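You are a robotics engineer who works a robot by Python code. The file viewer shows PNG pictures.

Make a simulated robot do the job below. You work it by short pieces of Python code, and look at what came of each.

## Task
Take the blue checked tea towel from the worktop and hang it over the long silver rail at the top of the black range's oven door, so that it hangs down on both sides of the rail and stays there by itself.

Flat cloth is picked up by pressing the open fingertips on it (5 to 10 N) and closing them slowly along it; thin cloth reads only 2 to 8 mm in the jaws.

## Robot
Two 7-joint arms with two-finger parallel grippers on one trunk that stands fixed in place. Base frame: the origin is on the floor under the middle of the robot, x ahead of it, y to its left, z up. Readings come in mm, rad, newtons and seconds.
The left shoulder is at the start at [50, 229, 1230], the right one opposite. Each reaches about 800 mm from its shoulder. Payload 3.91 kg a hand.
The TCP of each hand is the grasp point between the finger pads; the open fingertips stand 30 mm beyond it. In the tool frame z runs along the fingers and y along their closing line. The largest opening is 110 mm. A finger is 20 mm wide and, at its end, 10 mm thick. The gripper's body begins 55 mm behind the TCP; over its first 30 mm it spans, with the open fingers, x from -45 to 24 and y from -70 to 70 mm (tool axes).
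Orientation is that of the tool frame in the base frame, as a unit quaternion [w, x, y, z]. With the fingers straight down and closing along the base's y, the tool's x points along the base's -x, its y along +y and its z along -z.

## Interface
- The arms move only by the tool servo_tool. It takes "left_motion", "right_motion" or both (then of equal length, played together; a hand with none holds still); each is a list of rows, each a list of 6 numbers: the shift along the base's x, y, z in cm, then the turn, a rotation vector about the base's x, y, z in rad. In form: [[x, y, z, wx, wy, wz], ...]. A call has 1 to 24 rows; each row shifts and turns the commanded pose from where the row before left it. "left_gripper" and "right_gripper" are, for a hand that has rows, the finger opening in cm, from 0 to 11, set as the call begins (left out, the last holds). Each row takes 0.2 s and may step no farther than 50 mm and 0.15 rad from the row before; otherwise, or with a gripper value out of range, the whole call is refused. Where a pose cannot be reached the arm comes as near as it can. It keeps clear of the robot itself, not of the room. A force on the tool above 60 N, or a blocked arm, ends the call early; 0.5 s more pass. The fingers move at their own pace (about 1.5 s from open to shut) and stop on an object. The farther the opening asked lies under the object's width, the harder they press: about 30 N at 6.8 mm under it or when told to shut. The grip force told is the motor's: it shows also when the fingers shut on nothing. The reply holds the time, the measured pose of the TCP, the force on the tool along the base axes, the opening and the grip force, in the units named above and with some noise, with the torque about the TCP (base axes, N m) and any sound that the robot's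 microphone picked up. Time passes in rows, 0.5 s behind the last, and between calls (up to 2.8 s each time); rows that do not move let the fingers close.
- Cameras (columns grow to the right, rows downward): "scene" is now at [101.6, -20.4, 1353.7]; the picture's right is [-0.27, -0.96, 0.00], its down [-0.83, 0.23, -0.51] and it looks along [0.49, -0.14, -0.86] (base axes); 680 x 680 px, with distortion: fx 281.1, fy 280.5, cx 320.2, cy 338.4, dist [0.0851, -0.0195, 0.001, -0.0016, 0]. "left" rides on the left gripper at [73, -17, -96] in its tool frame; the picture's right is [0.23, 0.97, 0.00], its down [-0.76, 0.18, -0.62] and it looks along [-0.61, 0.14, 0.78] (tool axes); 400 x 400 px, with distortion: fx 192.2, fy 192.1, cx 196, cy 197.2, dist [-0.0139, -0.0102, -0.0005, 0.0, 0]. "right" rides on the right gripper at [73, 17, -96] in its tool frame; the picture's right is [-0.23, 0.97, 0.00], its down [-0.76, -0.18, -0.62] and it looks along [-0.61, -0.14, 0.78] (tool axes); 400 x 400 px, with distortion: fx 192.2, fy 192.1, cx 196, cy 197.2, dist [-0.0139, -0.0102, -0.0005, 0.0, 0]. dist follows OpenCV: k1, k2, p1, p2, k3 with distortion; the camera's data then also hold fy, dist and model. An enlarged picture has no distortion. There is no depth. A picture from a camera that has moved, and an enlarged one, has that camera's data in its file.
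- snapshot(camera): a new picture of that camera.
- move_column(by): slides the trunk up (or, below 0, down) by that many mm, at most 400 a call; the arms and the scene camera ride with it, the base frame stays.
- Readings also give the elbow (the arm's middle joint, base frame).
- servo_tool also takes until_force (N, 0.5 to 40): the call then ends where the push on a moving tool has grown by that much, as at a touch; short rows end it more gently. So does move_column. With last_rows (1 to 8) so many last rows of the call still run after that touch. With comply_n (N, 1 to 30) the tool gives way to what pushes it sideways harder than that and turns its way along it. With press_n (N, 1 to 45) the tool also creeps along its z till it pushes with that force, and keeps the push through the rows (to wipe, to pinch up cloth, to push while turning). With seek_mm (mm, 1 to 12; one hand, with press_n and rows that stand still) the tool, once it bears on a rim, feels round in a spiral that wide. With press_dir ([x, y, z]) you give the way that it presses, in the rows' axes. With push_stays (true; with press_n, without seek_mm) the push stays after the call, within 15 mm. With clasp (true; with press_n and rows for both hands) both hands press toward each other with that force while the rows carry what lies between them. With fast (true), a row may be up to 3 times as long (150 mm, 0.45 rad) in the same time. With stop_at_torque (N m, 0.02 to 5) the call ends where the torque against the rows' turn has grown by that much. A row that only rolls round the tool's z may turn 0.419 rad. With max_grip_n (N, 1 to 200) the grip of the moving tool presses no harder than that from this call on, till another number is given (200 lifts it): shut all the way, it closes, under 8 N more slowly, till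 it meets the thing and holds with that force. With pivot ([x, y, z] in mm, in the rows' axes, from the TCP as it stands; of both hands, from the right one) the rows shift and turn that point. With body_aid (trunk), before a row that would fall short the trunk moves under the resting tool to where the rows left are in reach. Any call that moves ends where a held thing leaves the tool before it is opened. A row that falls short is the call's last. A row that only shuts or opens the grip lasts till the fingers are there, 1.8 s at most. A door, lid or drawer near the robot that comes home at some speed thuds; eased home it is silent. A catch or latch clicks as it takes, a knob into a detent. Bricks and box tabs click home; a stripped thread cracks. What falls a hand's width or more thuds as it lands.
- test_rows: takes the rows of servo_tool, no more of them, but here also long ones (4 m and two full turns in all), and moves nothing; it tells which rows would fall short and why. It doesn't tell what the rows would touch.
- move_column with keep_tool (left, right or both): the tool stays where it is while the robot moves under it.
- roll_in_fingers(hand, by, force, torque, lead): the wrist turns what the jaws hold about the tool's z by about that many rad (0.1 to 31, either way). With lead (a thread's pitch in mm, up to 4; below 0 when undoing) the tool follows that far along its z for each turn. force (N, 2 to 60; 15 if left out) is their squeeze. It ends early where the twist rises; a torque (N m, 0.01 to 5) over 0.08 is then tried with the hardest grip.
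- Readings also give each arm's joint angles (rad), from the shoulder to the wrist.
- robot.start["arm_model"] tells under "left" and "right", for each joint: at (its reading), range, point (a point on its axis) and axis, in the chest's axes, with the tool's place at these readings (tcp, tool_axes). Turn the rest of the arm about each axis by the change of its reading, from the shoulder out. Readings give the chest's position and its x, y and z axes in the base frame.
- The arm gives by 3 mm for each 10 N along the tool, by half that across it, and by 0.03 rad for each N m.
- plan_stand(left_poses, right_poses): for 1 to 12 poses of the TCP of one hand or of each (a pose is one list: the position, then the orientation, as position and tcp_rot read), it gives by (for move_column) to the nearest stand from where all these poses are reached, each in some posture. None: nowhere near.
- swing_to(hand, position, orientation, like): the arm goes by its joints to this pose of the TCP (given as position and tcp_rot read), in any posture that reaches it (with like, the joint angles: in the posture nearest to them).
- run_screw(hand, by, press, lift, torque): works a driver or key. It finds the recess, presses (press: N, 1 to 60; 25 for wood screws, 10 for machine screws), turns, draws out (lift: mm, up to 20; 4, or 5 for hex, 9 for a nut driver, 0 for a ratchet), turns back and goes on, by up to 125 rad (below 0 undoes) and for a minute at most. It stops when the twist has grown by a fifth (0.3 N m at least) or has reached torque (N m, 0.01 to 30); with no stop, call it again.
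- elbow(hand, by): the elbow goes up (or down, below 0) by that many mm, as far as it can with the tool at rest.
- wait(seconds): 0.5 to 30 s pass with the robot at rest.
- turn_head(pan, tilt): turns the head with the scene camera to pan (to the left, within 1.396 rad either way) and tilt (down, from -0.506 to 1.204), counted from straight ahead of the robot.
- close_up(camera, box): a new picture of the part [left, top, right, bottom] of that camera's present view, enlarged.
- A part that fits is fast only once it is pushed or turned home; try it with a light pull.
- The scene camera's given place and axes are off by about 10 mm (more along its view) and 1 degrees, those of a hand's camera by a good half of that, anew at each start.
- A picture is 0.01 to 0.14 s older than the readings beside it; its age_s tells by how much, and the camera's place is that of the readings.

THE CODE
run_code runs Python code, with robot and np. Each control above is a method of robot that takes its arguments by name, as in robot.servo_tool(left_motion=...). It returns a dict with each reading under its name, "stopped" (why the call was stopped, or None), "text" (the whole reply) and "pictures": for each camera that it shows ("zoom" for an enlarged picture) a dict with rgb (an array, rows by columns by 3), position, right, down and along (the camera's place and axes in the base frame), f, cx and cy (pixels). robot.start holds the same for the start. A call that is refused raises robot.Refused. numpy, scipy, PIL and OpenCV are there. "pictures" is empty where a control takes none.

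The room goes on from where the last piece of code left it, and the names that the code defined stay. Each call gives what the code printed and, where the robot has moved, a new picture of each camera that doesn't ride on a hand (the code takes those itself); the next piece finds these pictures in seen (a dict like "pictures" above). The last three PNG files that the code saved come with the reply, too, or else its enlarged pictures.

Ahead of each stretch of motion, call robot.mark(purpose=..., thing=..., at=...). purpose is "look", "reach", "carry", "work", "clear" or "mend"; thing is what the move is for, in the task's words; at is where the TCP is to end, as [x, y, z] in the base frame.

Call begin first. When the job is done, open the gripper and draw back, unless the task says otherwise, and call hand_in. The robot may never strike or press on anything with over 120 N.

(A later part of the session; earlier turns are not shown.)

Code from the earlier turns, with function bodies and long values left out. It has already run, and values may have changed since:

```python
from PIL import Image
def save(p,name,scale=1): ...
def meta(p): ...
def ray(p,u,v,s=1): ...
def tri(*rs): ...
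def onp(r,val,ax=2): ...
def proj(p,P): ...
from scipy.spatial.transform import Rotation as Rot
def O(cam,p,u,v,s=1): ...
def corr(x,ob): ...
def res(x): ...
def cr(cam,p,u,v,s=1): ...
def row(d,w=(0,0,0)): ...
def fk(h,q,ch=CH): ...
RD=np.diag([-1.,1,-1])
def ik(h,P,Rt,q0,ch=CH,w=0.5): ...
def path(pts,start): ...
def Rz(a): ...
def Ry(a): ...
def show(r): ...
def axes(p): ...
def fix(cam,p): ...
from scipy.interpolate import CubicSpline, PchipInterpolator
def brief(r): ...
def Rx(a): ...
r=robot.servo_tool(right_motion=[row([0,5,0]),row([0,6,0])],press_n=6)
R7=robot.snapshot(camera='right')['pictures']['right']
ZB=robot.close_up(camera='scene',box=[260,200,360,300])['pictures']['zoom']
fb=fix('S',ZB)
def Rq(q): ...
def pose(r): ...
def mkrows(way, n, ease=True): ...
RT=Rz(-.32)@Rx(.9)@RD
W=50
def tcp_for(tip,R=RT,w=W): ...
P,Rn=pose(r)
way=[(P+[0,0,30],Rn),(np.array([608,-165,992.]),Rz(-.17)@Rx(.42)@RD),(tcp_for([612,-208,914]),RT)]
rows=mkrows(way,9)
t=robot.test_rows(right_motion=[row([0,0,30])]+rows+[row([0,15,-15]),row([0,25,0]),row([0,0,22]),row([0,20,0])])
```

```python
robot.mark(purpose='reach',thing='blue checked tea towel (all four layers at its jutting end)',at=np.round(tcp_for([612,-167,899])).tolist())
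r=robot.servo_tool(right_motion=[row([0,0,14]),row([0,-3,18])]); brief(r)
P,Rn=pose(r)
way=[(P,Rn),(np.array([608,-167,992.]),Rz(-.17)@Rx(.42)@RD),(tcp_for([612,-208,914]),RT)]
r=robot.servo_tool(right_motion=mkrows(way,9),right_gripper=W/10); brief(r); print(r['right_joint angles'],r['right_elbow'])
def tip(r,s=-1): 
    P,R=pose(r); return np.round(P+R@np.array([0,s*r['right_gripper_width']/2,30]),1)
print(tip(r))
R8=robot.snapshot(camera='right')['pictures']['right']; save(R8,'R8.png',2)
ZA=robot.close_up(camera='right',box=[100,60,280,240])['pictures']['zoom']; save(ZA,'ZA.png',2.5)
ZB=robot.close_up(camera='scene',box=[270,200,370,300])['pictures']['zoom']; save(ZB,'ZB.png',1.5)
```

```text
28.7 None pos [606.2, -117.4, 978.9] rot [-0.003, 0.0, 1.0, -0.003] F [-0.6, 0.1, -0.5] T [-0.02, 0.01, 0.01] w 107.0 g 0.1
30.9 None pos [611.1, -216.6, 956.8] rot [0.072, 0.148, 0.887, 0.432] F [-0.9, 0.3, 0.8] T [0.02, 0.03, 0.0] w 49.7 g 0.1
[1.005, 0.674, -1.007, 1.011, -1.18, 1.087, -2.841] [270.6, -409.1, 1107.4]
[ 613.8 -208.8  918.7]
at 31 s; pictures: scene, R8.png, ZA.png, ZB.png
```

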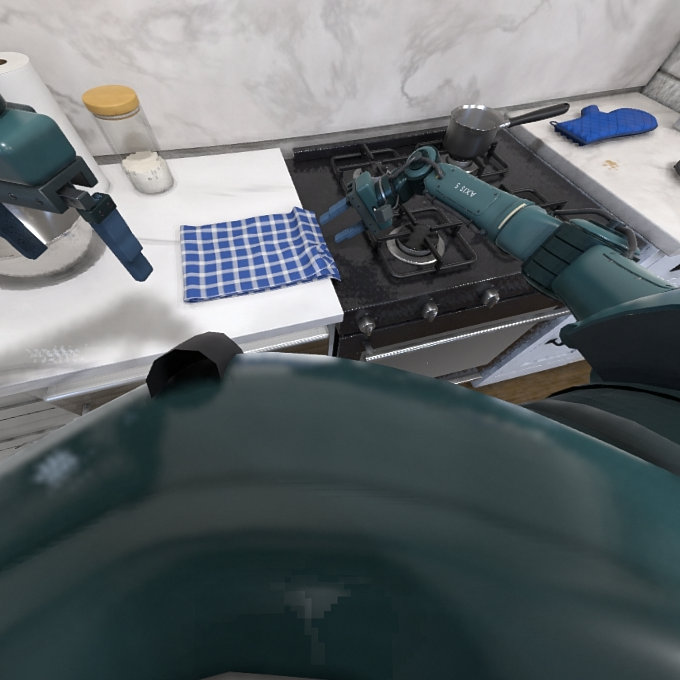

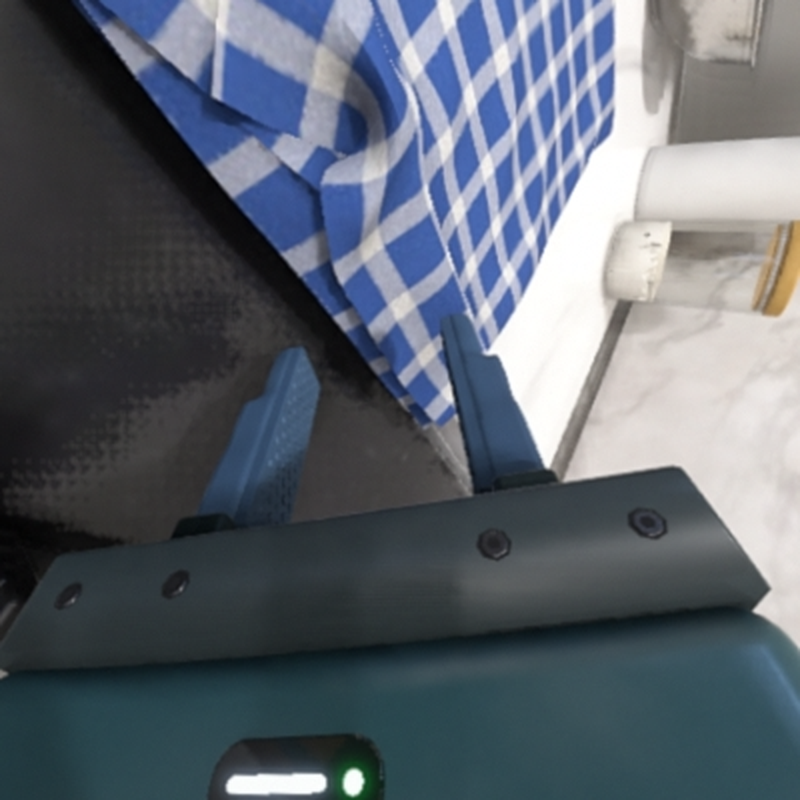

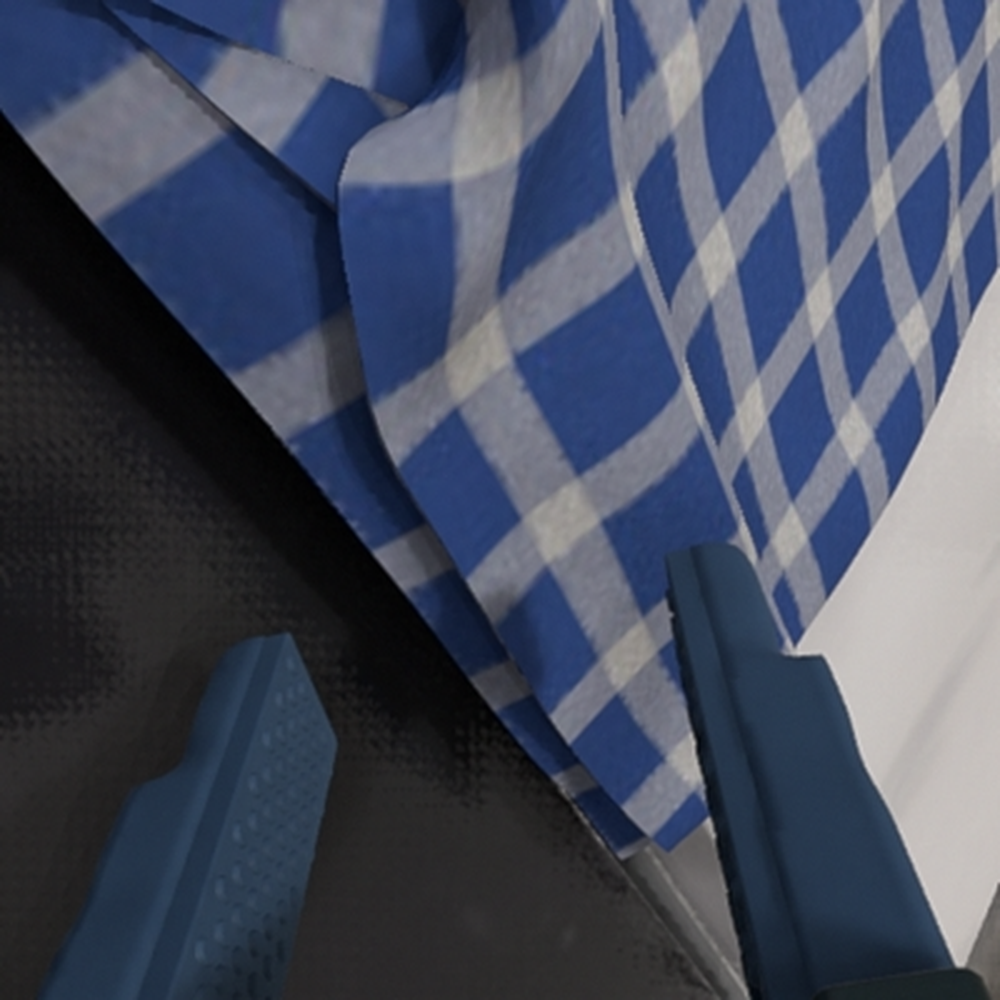

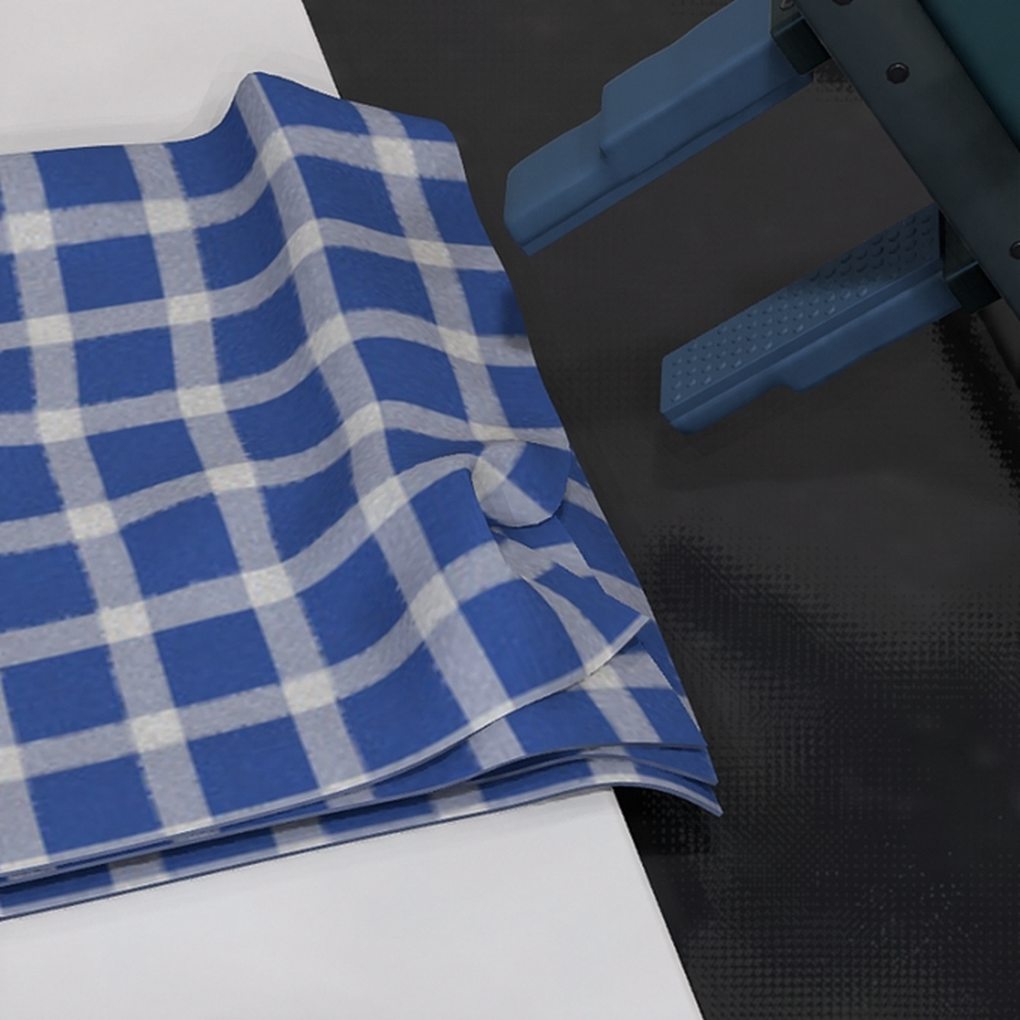

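```python
fa,fb=fix('R',ZA),fix('S',ZB)
print('row2',tri(ray(fa,60,175,2.5),ray(fb,630,585,1.5)),'row3',tri(ray(fa,255,405,2.5),ray(fb,580,495,1.5)))
print('top row3',tri(ray(fa,342,170,2.5),ray(fb,550,515,1.5)),'top row4',tri(ray(fa,385,435,2.5),ray(fb,533,352,1.5)),'top row5',tri(ray(fa,485,605,2.5),ray(fb,494,258,1.5)))
print('top chk 4',tri(ray(fa,478,360,2.5),ray(fb,460,342,1.5)),'chk5',tri(ray(fa,565,520,2.5),ray(fb,428,252,1.5)),'chk3',tri(ray(fa,488,115,2.5),ray(fb,490,460,1.5)))
print('tip near',tri(ray(fa,290,634,2.5),ray(fb,661,408,1.5)),'tip far',tri(ray(fa,337,742,2.5),ray(fb,663,358,1.5)))
P,R=pose(r); print('model',P+R@[9.4,-25,30],P+R@[-9.4,-25,30])
for u,v in [(60,175),(255,405),(385,570),(485,685),(562,782),(620,858)]: print([onp(ray(fa,u,v,2.5),y,1).tolist() for y in (-183,-187)])
print('l2 edge',tri(ray(fa,335,208,2.5),ray(fb,560,520,1.5)))
```

```text
row2 (array([ 553.1, -186.9,  910.1]), [1.6, 1.6]) row3 (array([ 586.8, -184.5,  907.7]), [1.0, 1.0])
top row3 (array([ 565.1, -169.2,  926.8]), [1.3, 1.3]) top row4 (array([ 598.1, -179.6,  931.3]), [8.5, 8.5]) top row5 (array([ 634.9, -179.5,  927.1]), [9.0, 9.0])
top chk 4 (array([ 600.9, -162.9,  934.5]), [8.7, 8.7]) chk5 (array([ 632.9, -162.8,  933.5]), [8.9, 8.9]) chk3 (array([ 568.7, -157.1,  940.3]), [0.0, 0.0])
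tip near (array([ 604.1, -207.6,  916. ]), [1.4, 1.4]) tip far (array([ 621.8, -213.6,  915.5]), [1.8, 1.8])
model [ 604.86713101 -205.78640234  918.62176733] [ 622.64911188 -211.88895501  918.61906143]
[[554.3, -183.0, 899.7], [552.4, -187.0, 907.6]]
[[588.1, -183.0, 903.3], [584.1, -187.0, 911.0]]
[[621.9, -183.0, 904.2], [615.9, -187.0, 911.8]]
[[652.2, -183.0, 907.9], [644.4, -187.0, 915.3]]
[[685.3, -183.0, 909.3], [675.5, -187.0, 916.6]]
[[718.2, -183.0, 909.9], [706.5, -187.0, 917.1]]
l2 edge (array([ 567.4, -171.6,  924. ]), [2.4, 2.4])
at 31 s; pictures: none, as the robot has not moved
```

```python
T0=tip(r)
r=robot.servo_tool(right_motion=path([[613.5,-203,908],[613,-196,901],[613,-182,900.5],[613,-168.5,900.5]],T0),until_force=5); brief(r); print(tip(r))
ZA=robot.close_up(camera='right',box=[100,90,280,270])['pictures']['zoom']; save(ZA,'ZA.png',2.5)
ZB=robot.close_up(camera='scene',box=[280,205,360,285])['pictures']['zoom']; save(ZB,'ZB.png',1.5)
```

```text
33.4 None pos [609.7, -176.5, 937.6] rot [0.07, 0.146, 0.888, 0.43] F [0.0, -0.5, -0.2] T [0.0, 0.0, -0.01] w 49.7 g 0.0
[ 612.2 -168.8  899.5]
at 33 s; pictures: scene, ZA.png, ZB.png
```

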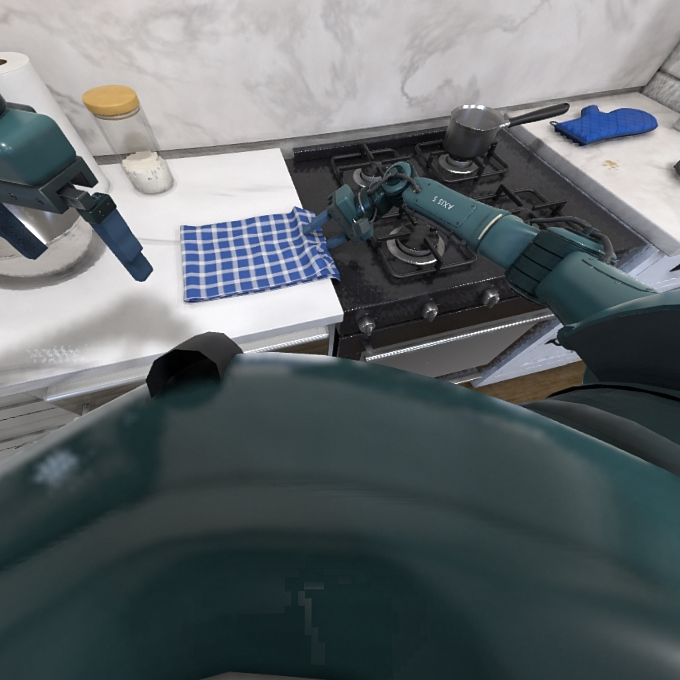

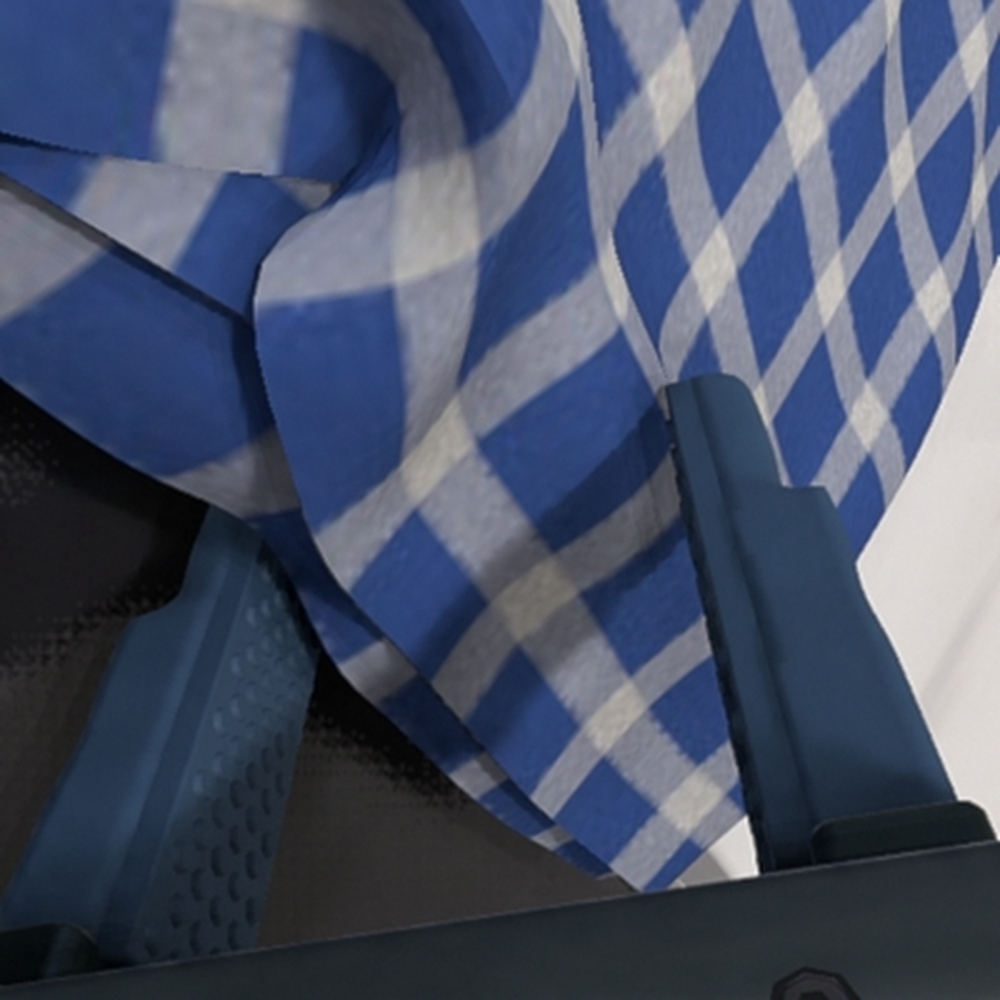

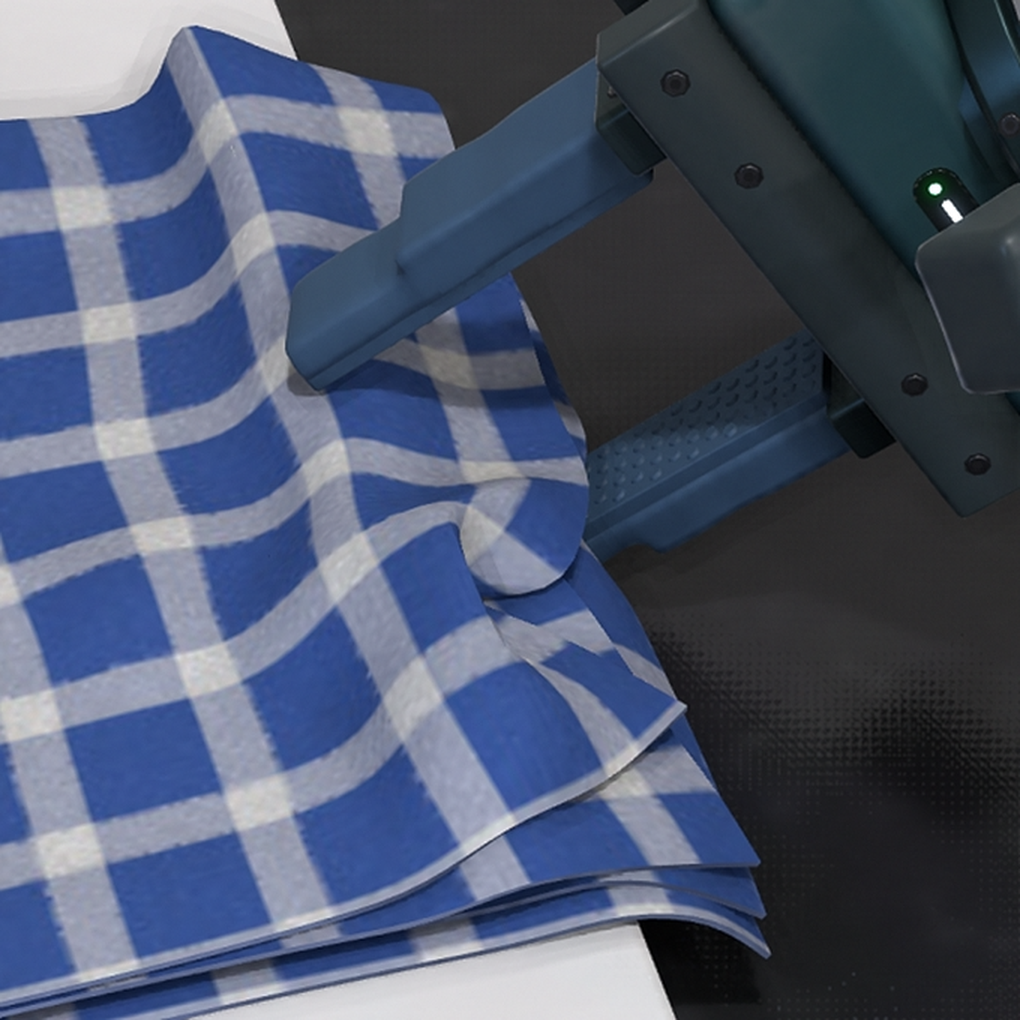

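```python
r=robot.servo_tool(right_motion=[row([0,0,9]),row([0,0,10]),row([0,1,8])]); brief(r); print(tip(r))
ZA=robot.close_up(camera='right',box=[100,90,280,270])['pictures']['zoom']; save(ZA,'ZA.png',2.5)
ZB=robot.close_up(camera='scene',box=[280,200,360,280])['pictures']['zoom']; save(ZB,'ZB.png',1.5)
```

```text
34.4 None pos [609.5, -177.2, 963.9] rot [0.071, 0.146, 0.889, 0.429] F [0.2, -0.1, -0.4] T [-0.01, -0.03, -0.01] w 49.7 g 0.1
[ 612.1 -169.6  925.8]
at 34 s; pictures: scene, ZA.png, ZB.png
```

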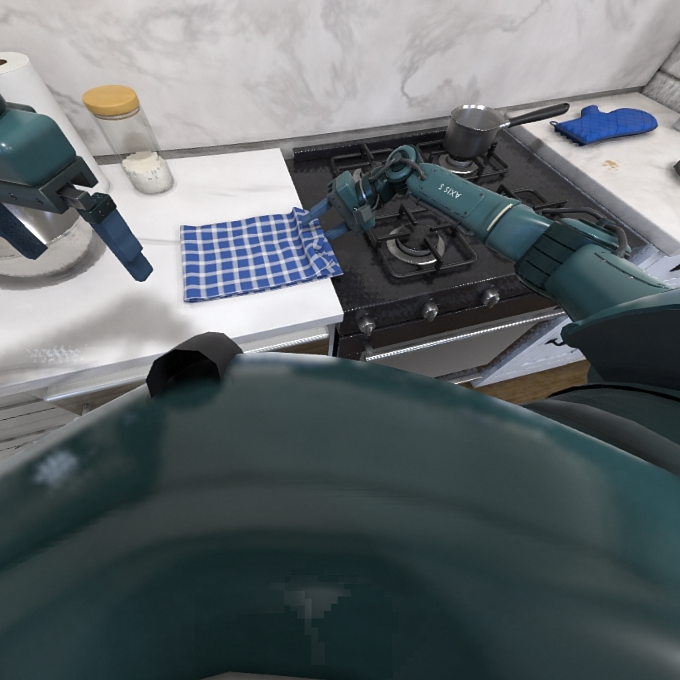

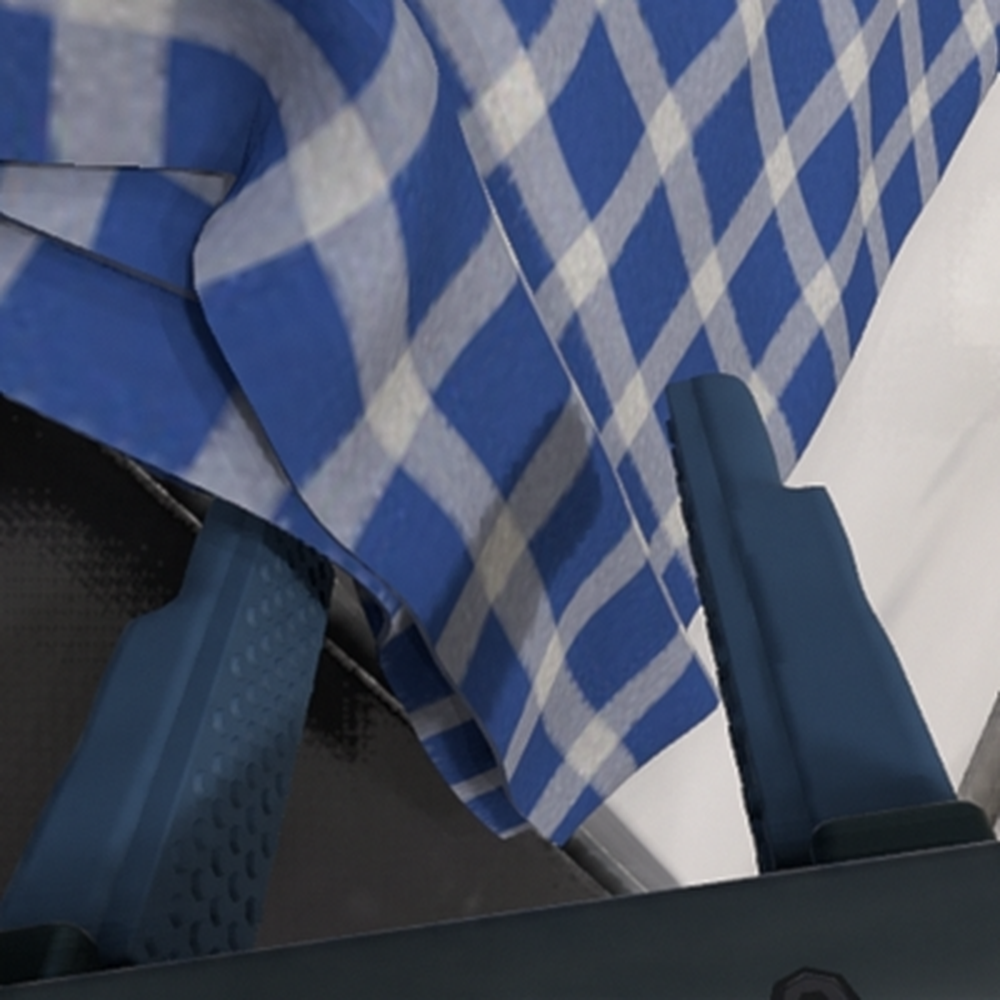

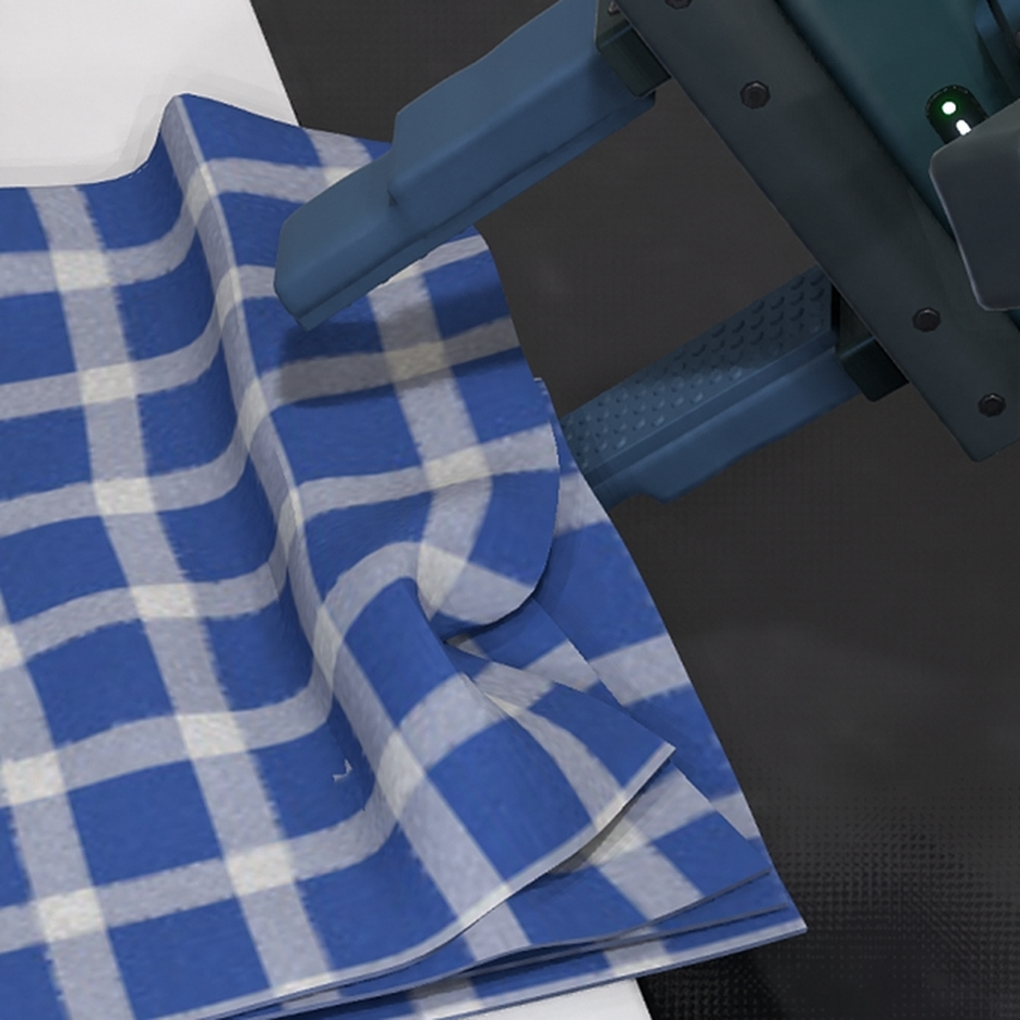

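```python
r=robot.servo_tool(right_motion=[row([1,7,1.5]),row([1,8,0]),row([0,7,0])],until_force=4); brief(r); print(tip(r))
ZA=robot.close_up(camera='right',box=[100,90,280,270])['pictures']['zoom']; save(ZA,'ZA.png',2.5)
ZB=robot.close_up(camera='scene',box=[270,200,355,285])['pictures']['zoom']; save(ZB,'ZB.png',1.5)
```

```text
35.6 stopped in row 3 (right hand): the force on the tool changed by as much as was asked; the commanded pose now lies on the row's line, as far along as the tool got pos [611.1, -167.5, 964.6] rot [0.071, 0.145, 0.889, 0.429] F [-0.9, -0.6, 0.6] T [-0.01, 0.01, 0.02] w 49.7 g 0.1
[ 613.7 -159.9  926.5]
at 36 s; pictures: scene, ZA.png, ZB.png
```

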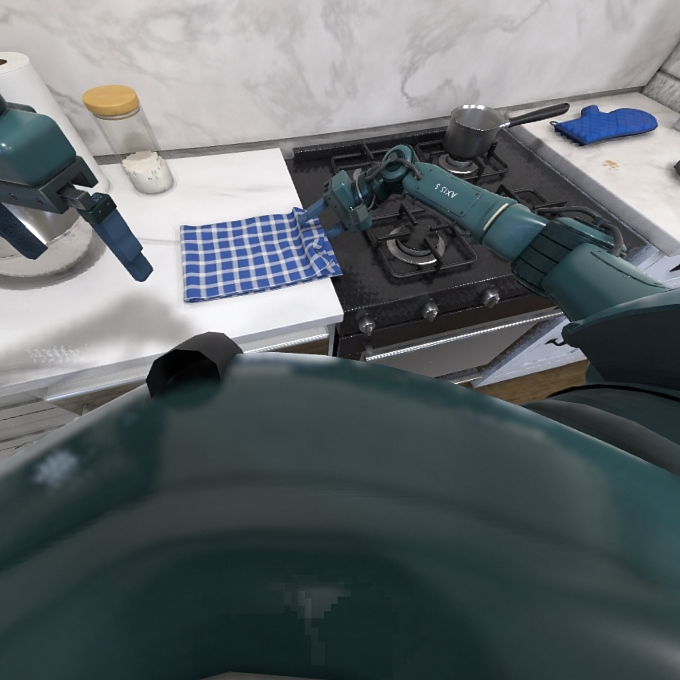

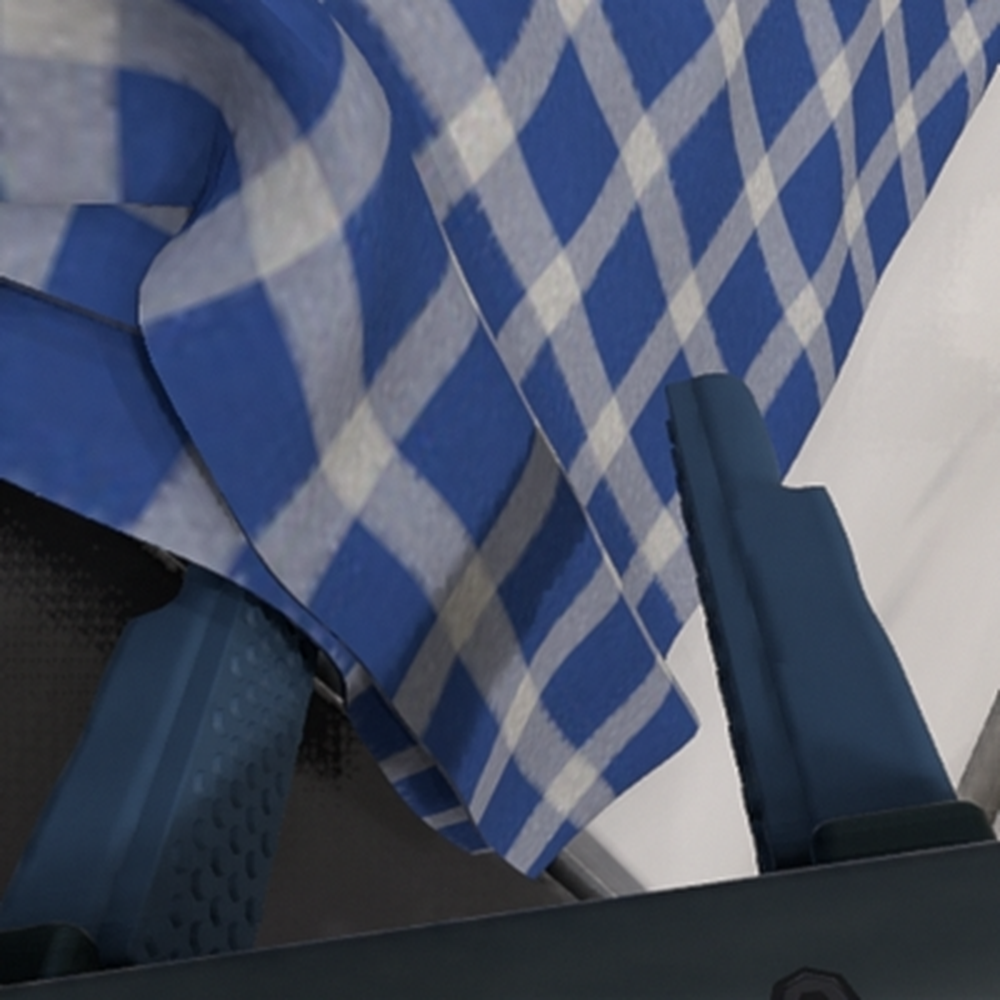

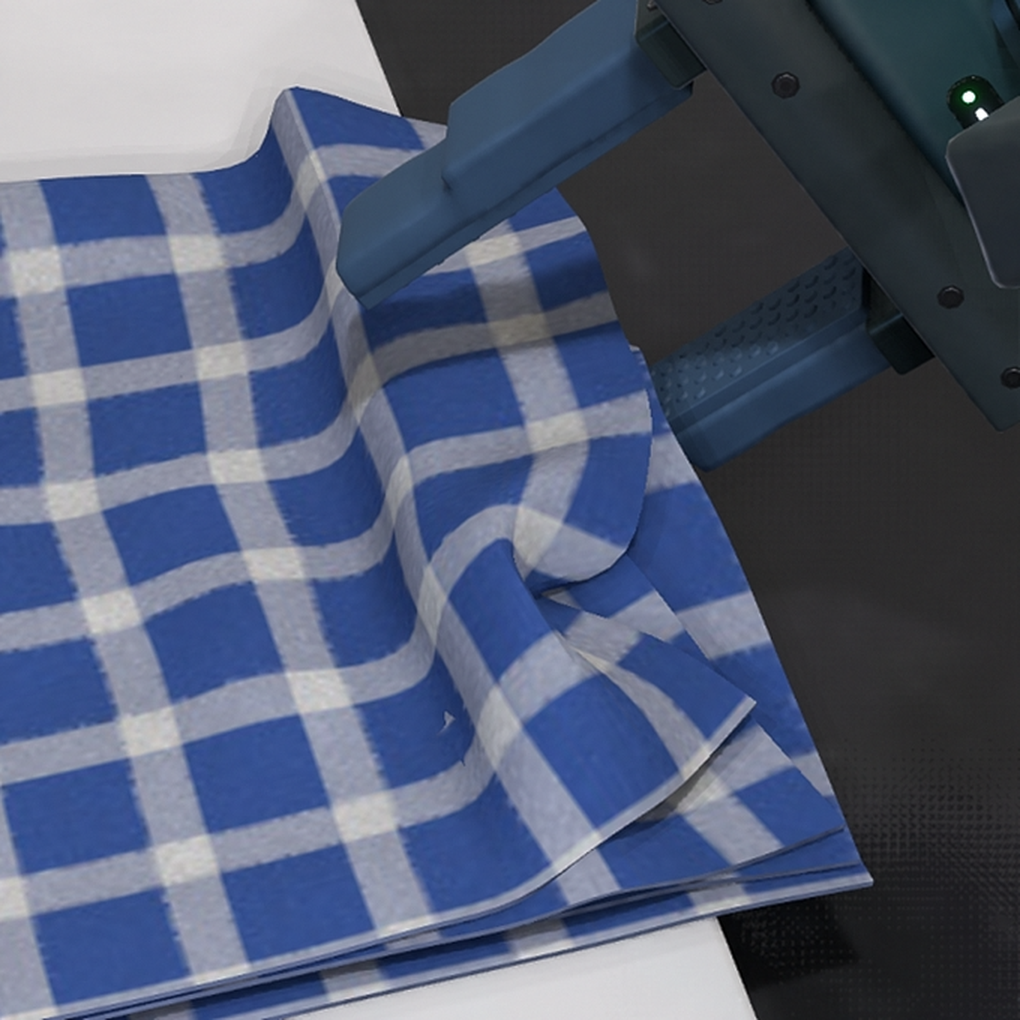

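```python
r=robot.servo_tool(right_motion=[row([0,0,4.5]),row([1,7,0]),row([1,8,0])],until_force=4); brief(r); print(tip(r))
ZA=robot.close_up(camera='right',box=[100,90,280,270])['pictures']['zoom']; save(ZA,'ZA.png',2.5)
ZB=robot.close_up(camera='scene',box=[270,200,355,285])['pictures']['zoom']; save(ZB,'ZB.png',1.5)
```

```text
36.9 None pos [613.8, -152.9, 969.6] rot [0.071, 0.146, 0.889, 0.428] F [0.8, 0.4, -0.4] T [-0.01, 0.04, -0.02] w 49.7 g 0.0
[ 616.4 -145.4  931.5]
at 37 s; pictures: scene, ZA.png, ZB.png
```

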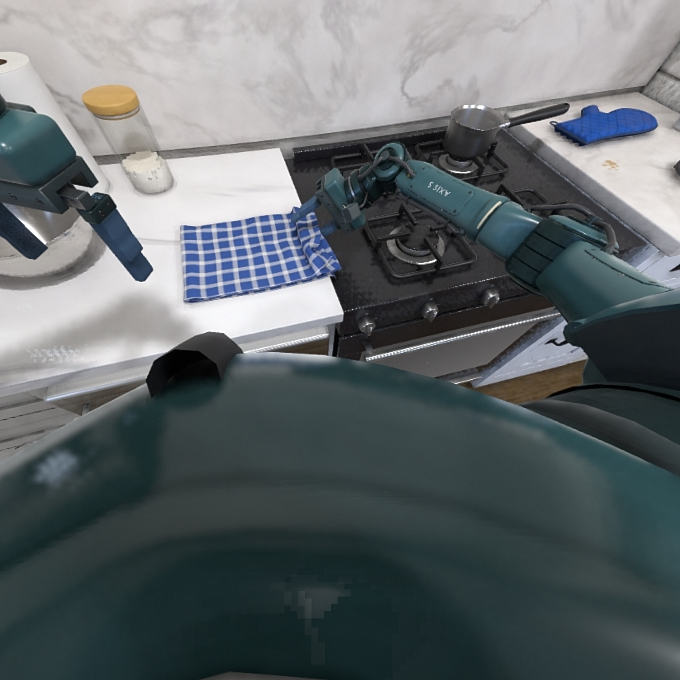

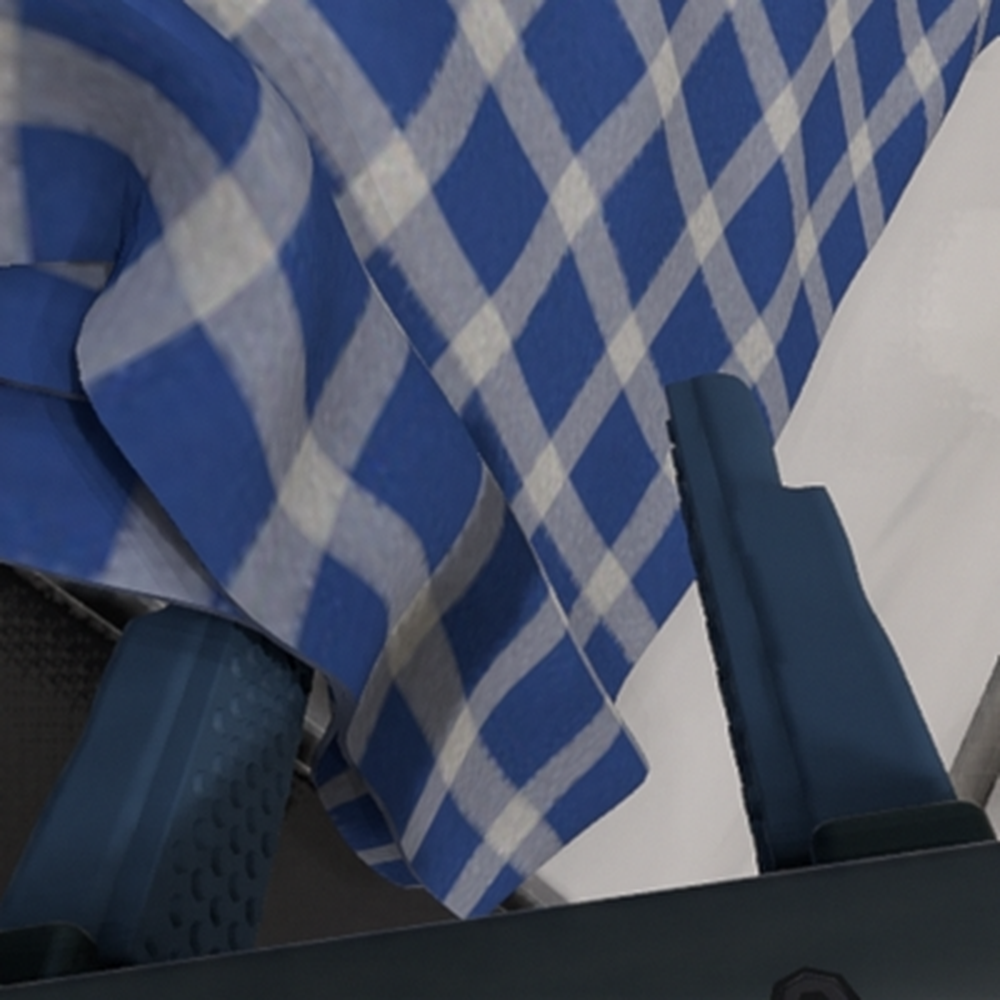

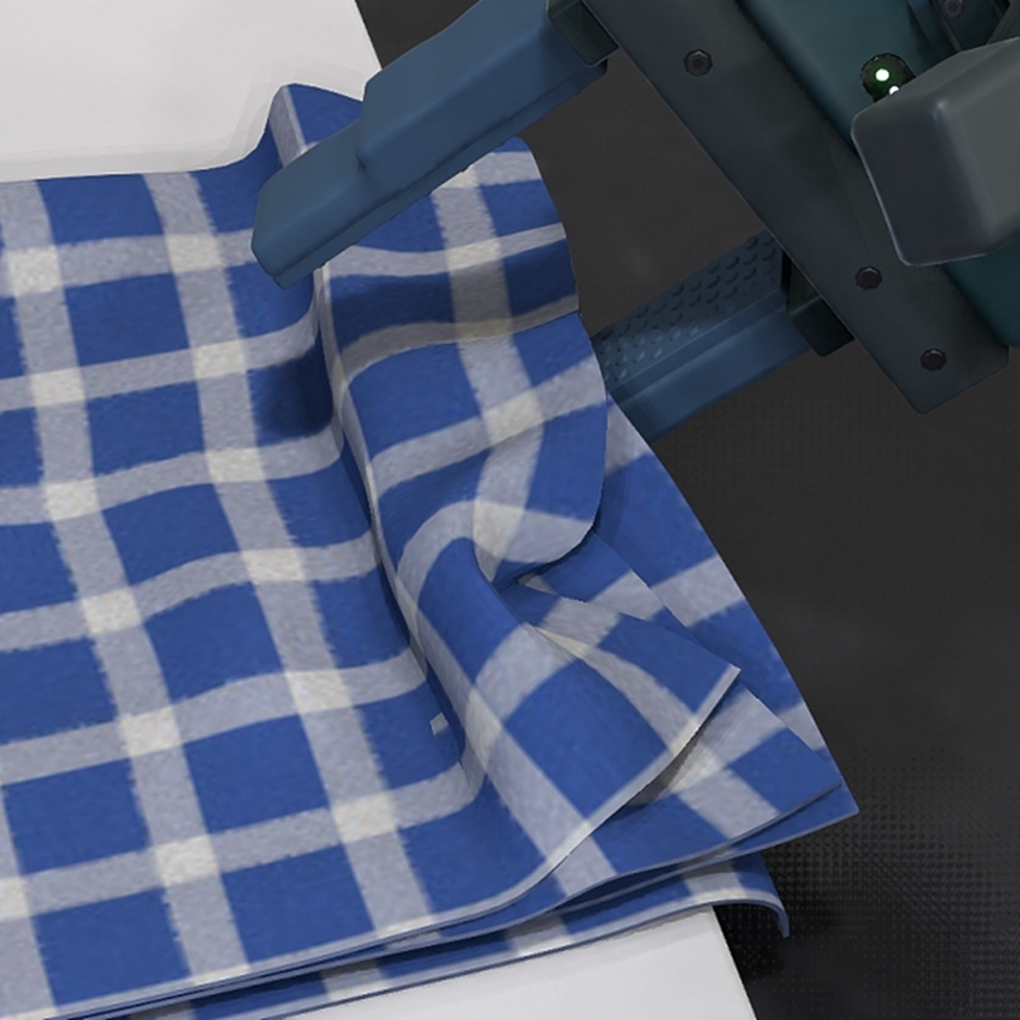

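```python
R9=robot.snapshot(camera='right')['pictures']['right']; save(R9,'R9.png',2.5)
ZA=robot.close_up(camera='right',box=[125,180,205,260])['pictures']['zoom']; save(ZA,'ZA.png',2.5)
ZB=robot.close_up(camera='scene',box=[295,240,350,295])['pictures']['zoom']; save(ZB,'ZB.png',1.5)
```

```text
at 37 s; pictures: R9.png, ZA.png, ZB.png
```

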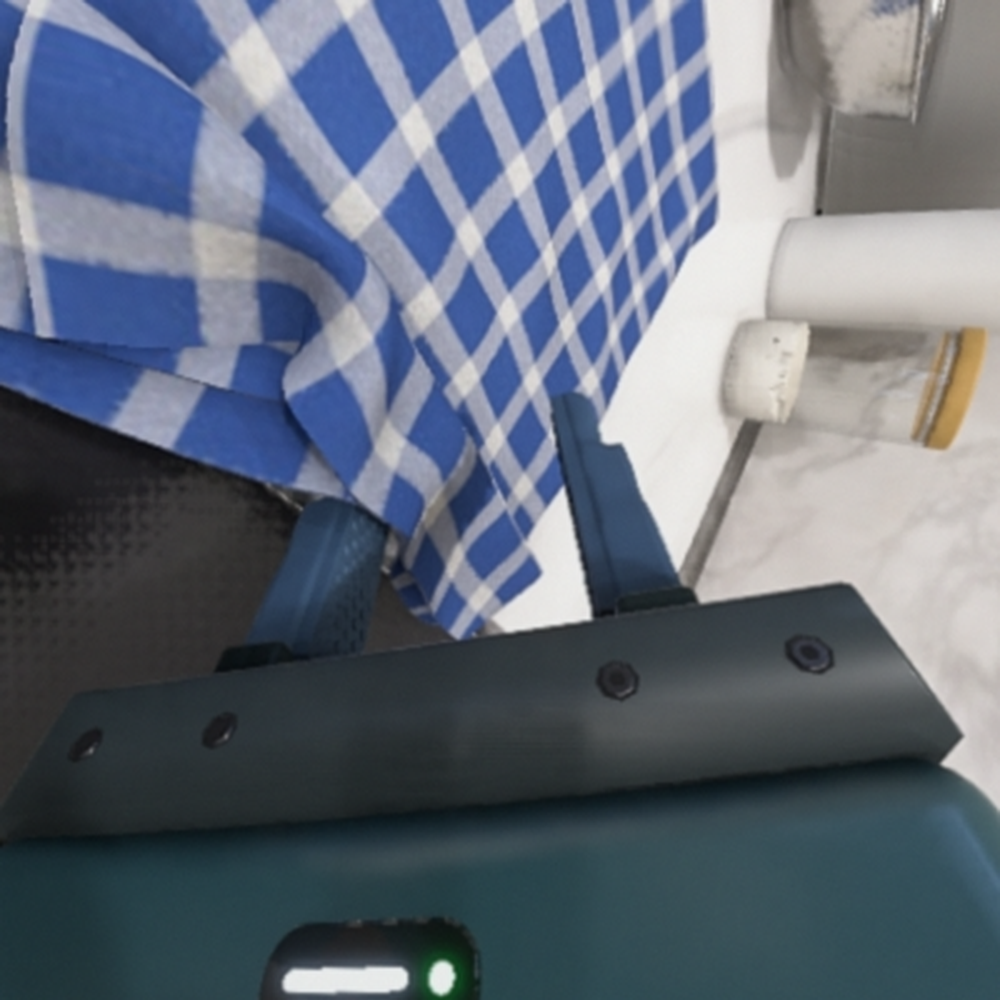

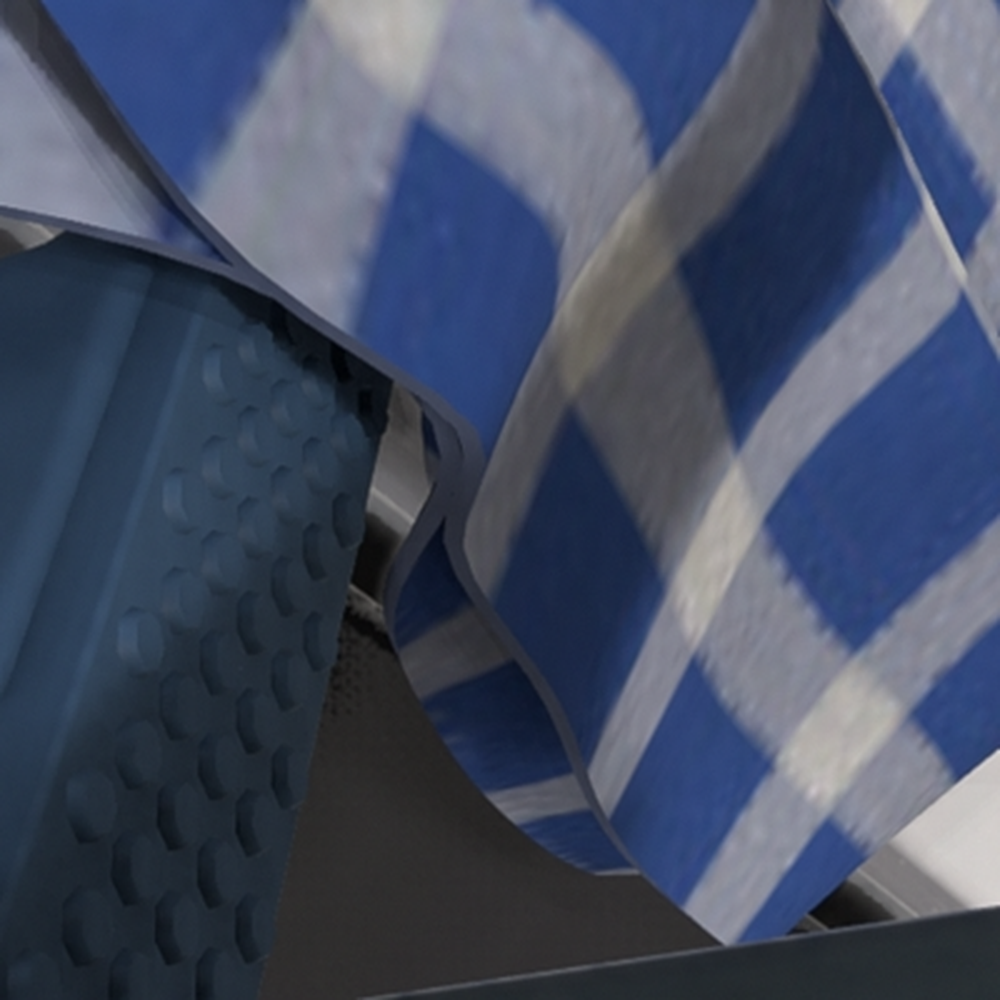

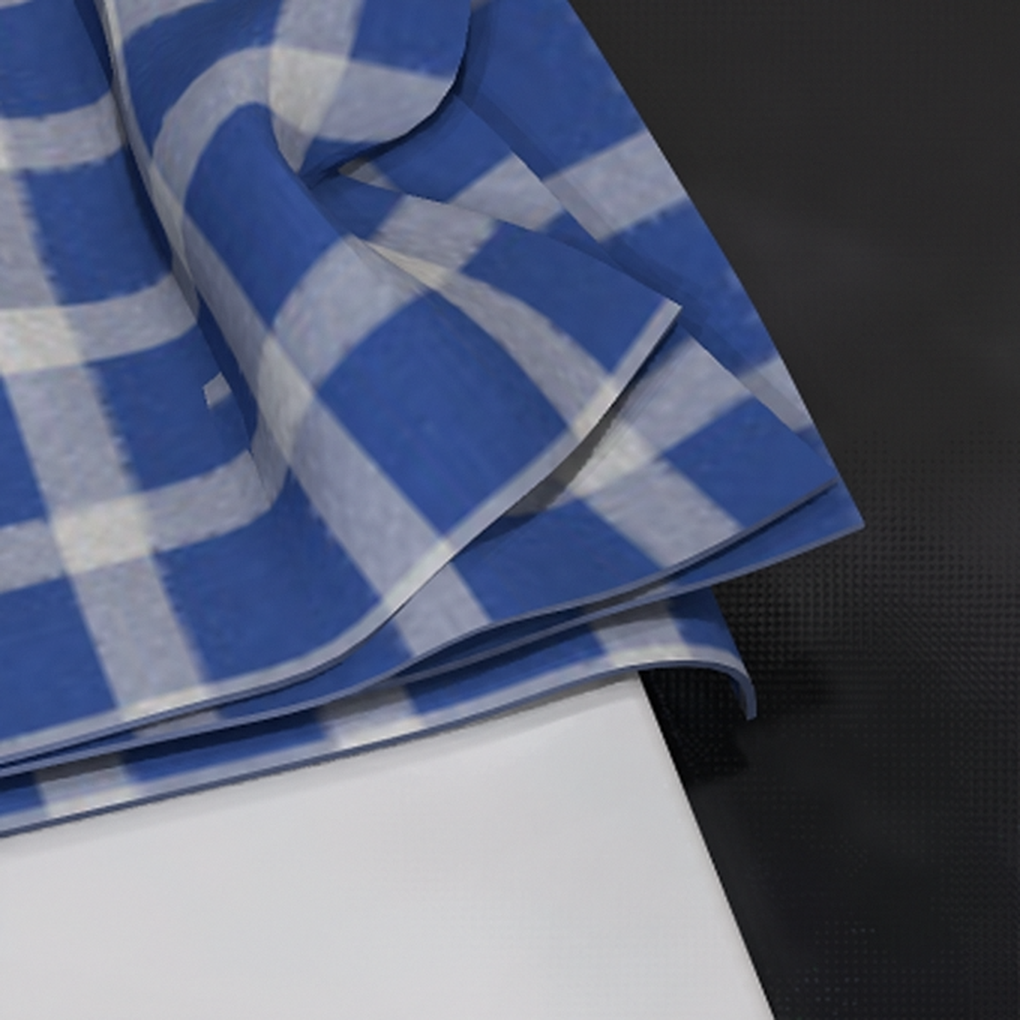

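```python
ZA=robot.close_up(camera='right',box=[105,180,175,250])['pictures']['zoom']
a=np.asarray(ZA['rgb']).astype(float)/255
Image.fromarray((np.clip(a*1.6,0,1)**0.55*255).astype(np.uint8)).resize((1000,1000),Image.LANCZOS).save('ZA.png')
ZC=robot.close_up(camera='left',box=[60,160,140,240])['pictures']['zoom']; save(ZC,'ZC.png',2.5)
```

```text
at 37 s; pictures: ZA.png, ZC.png
```

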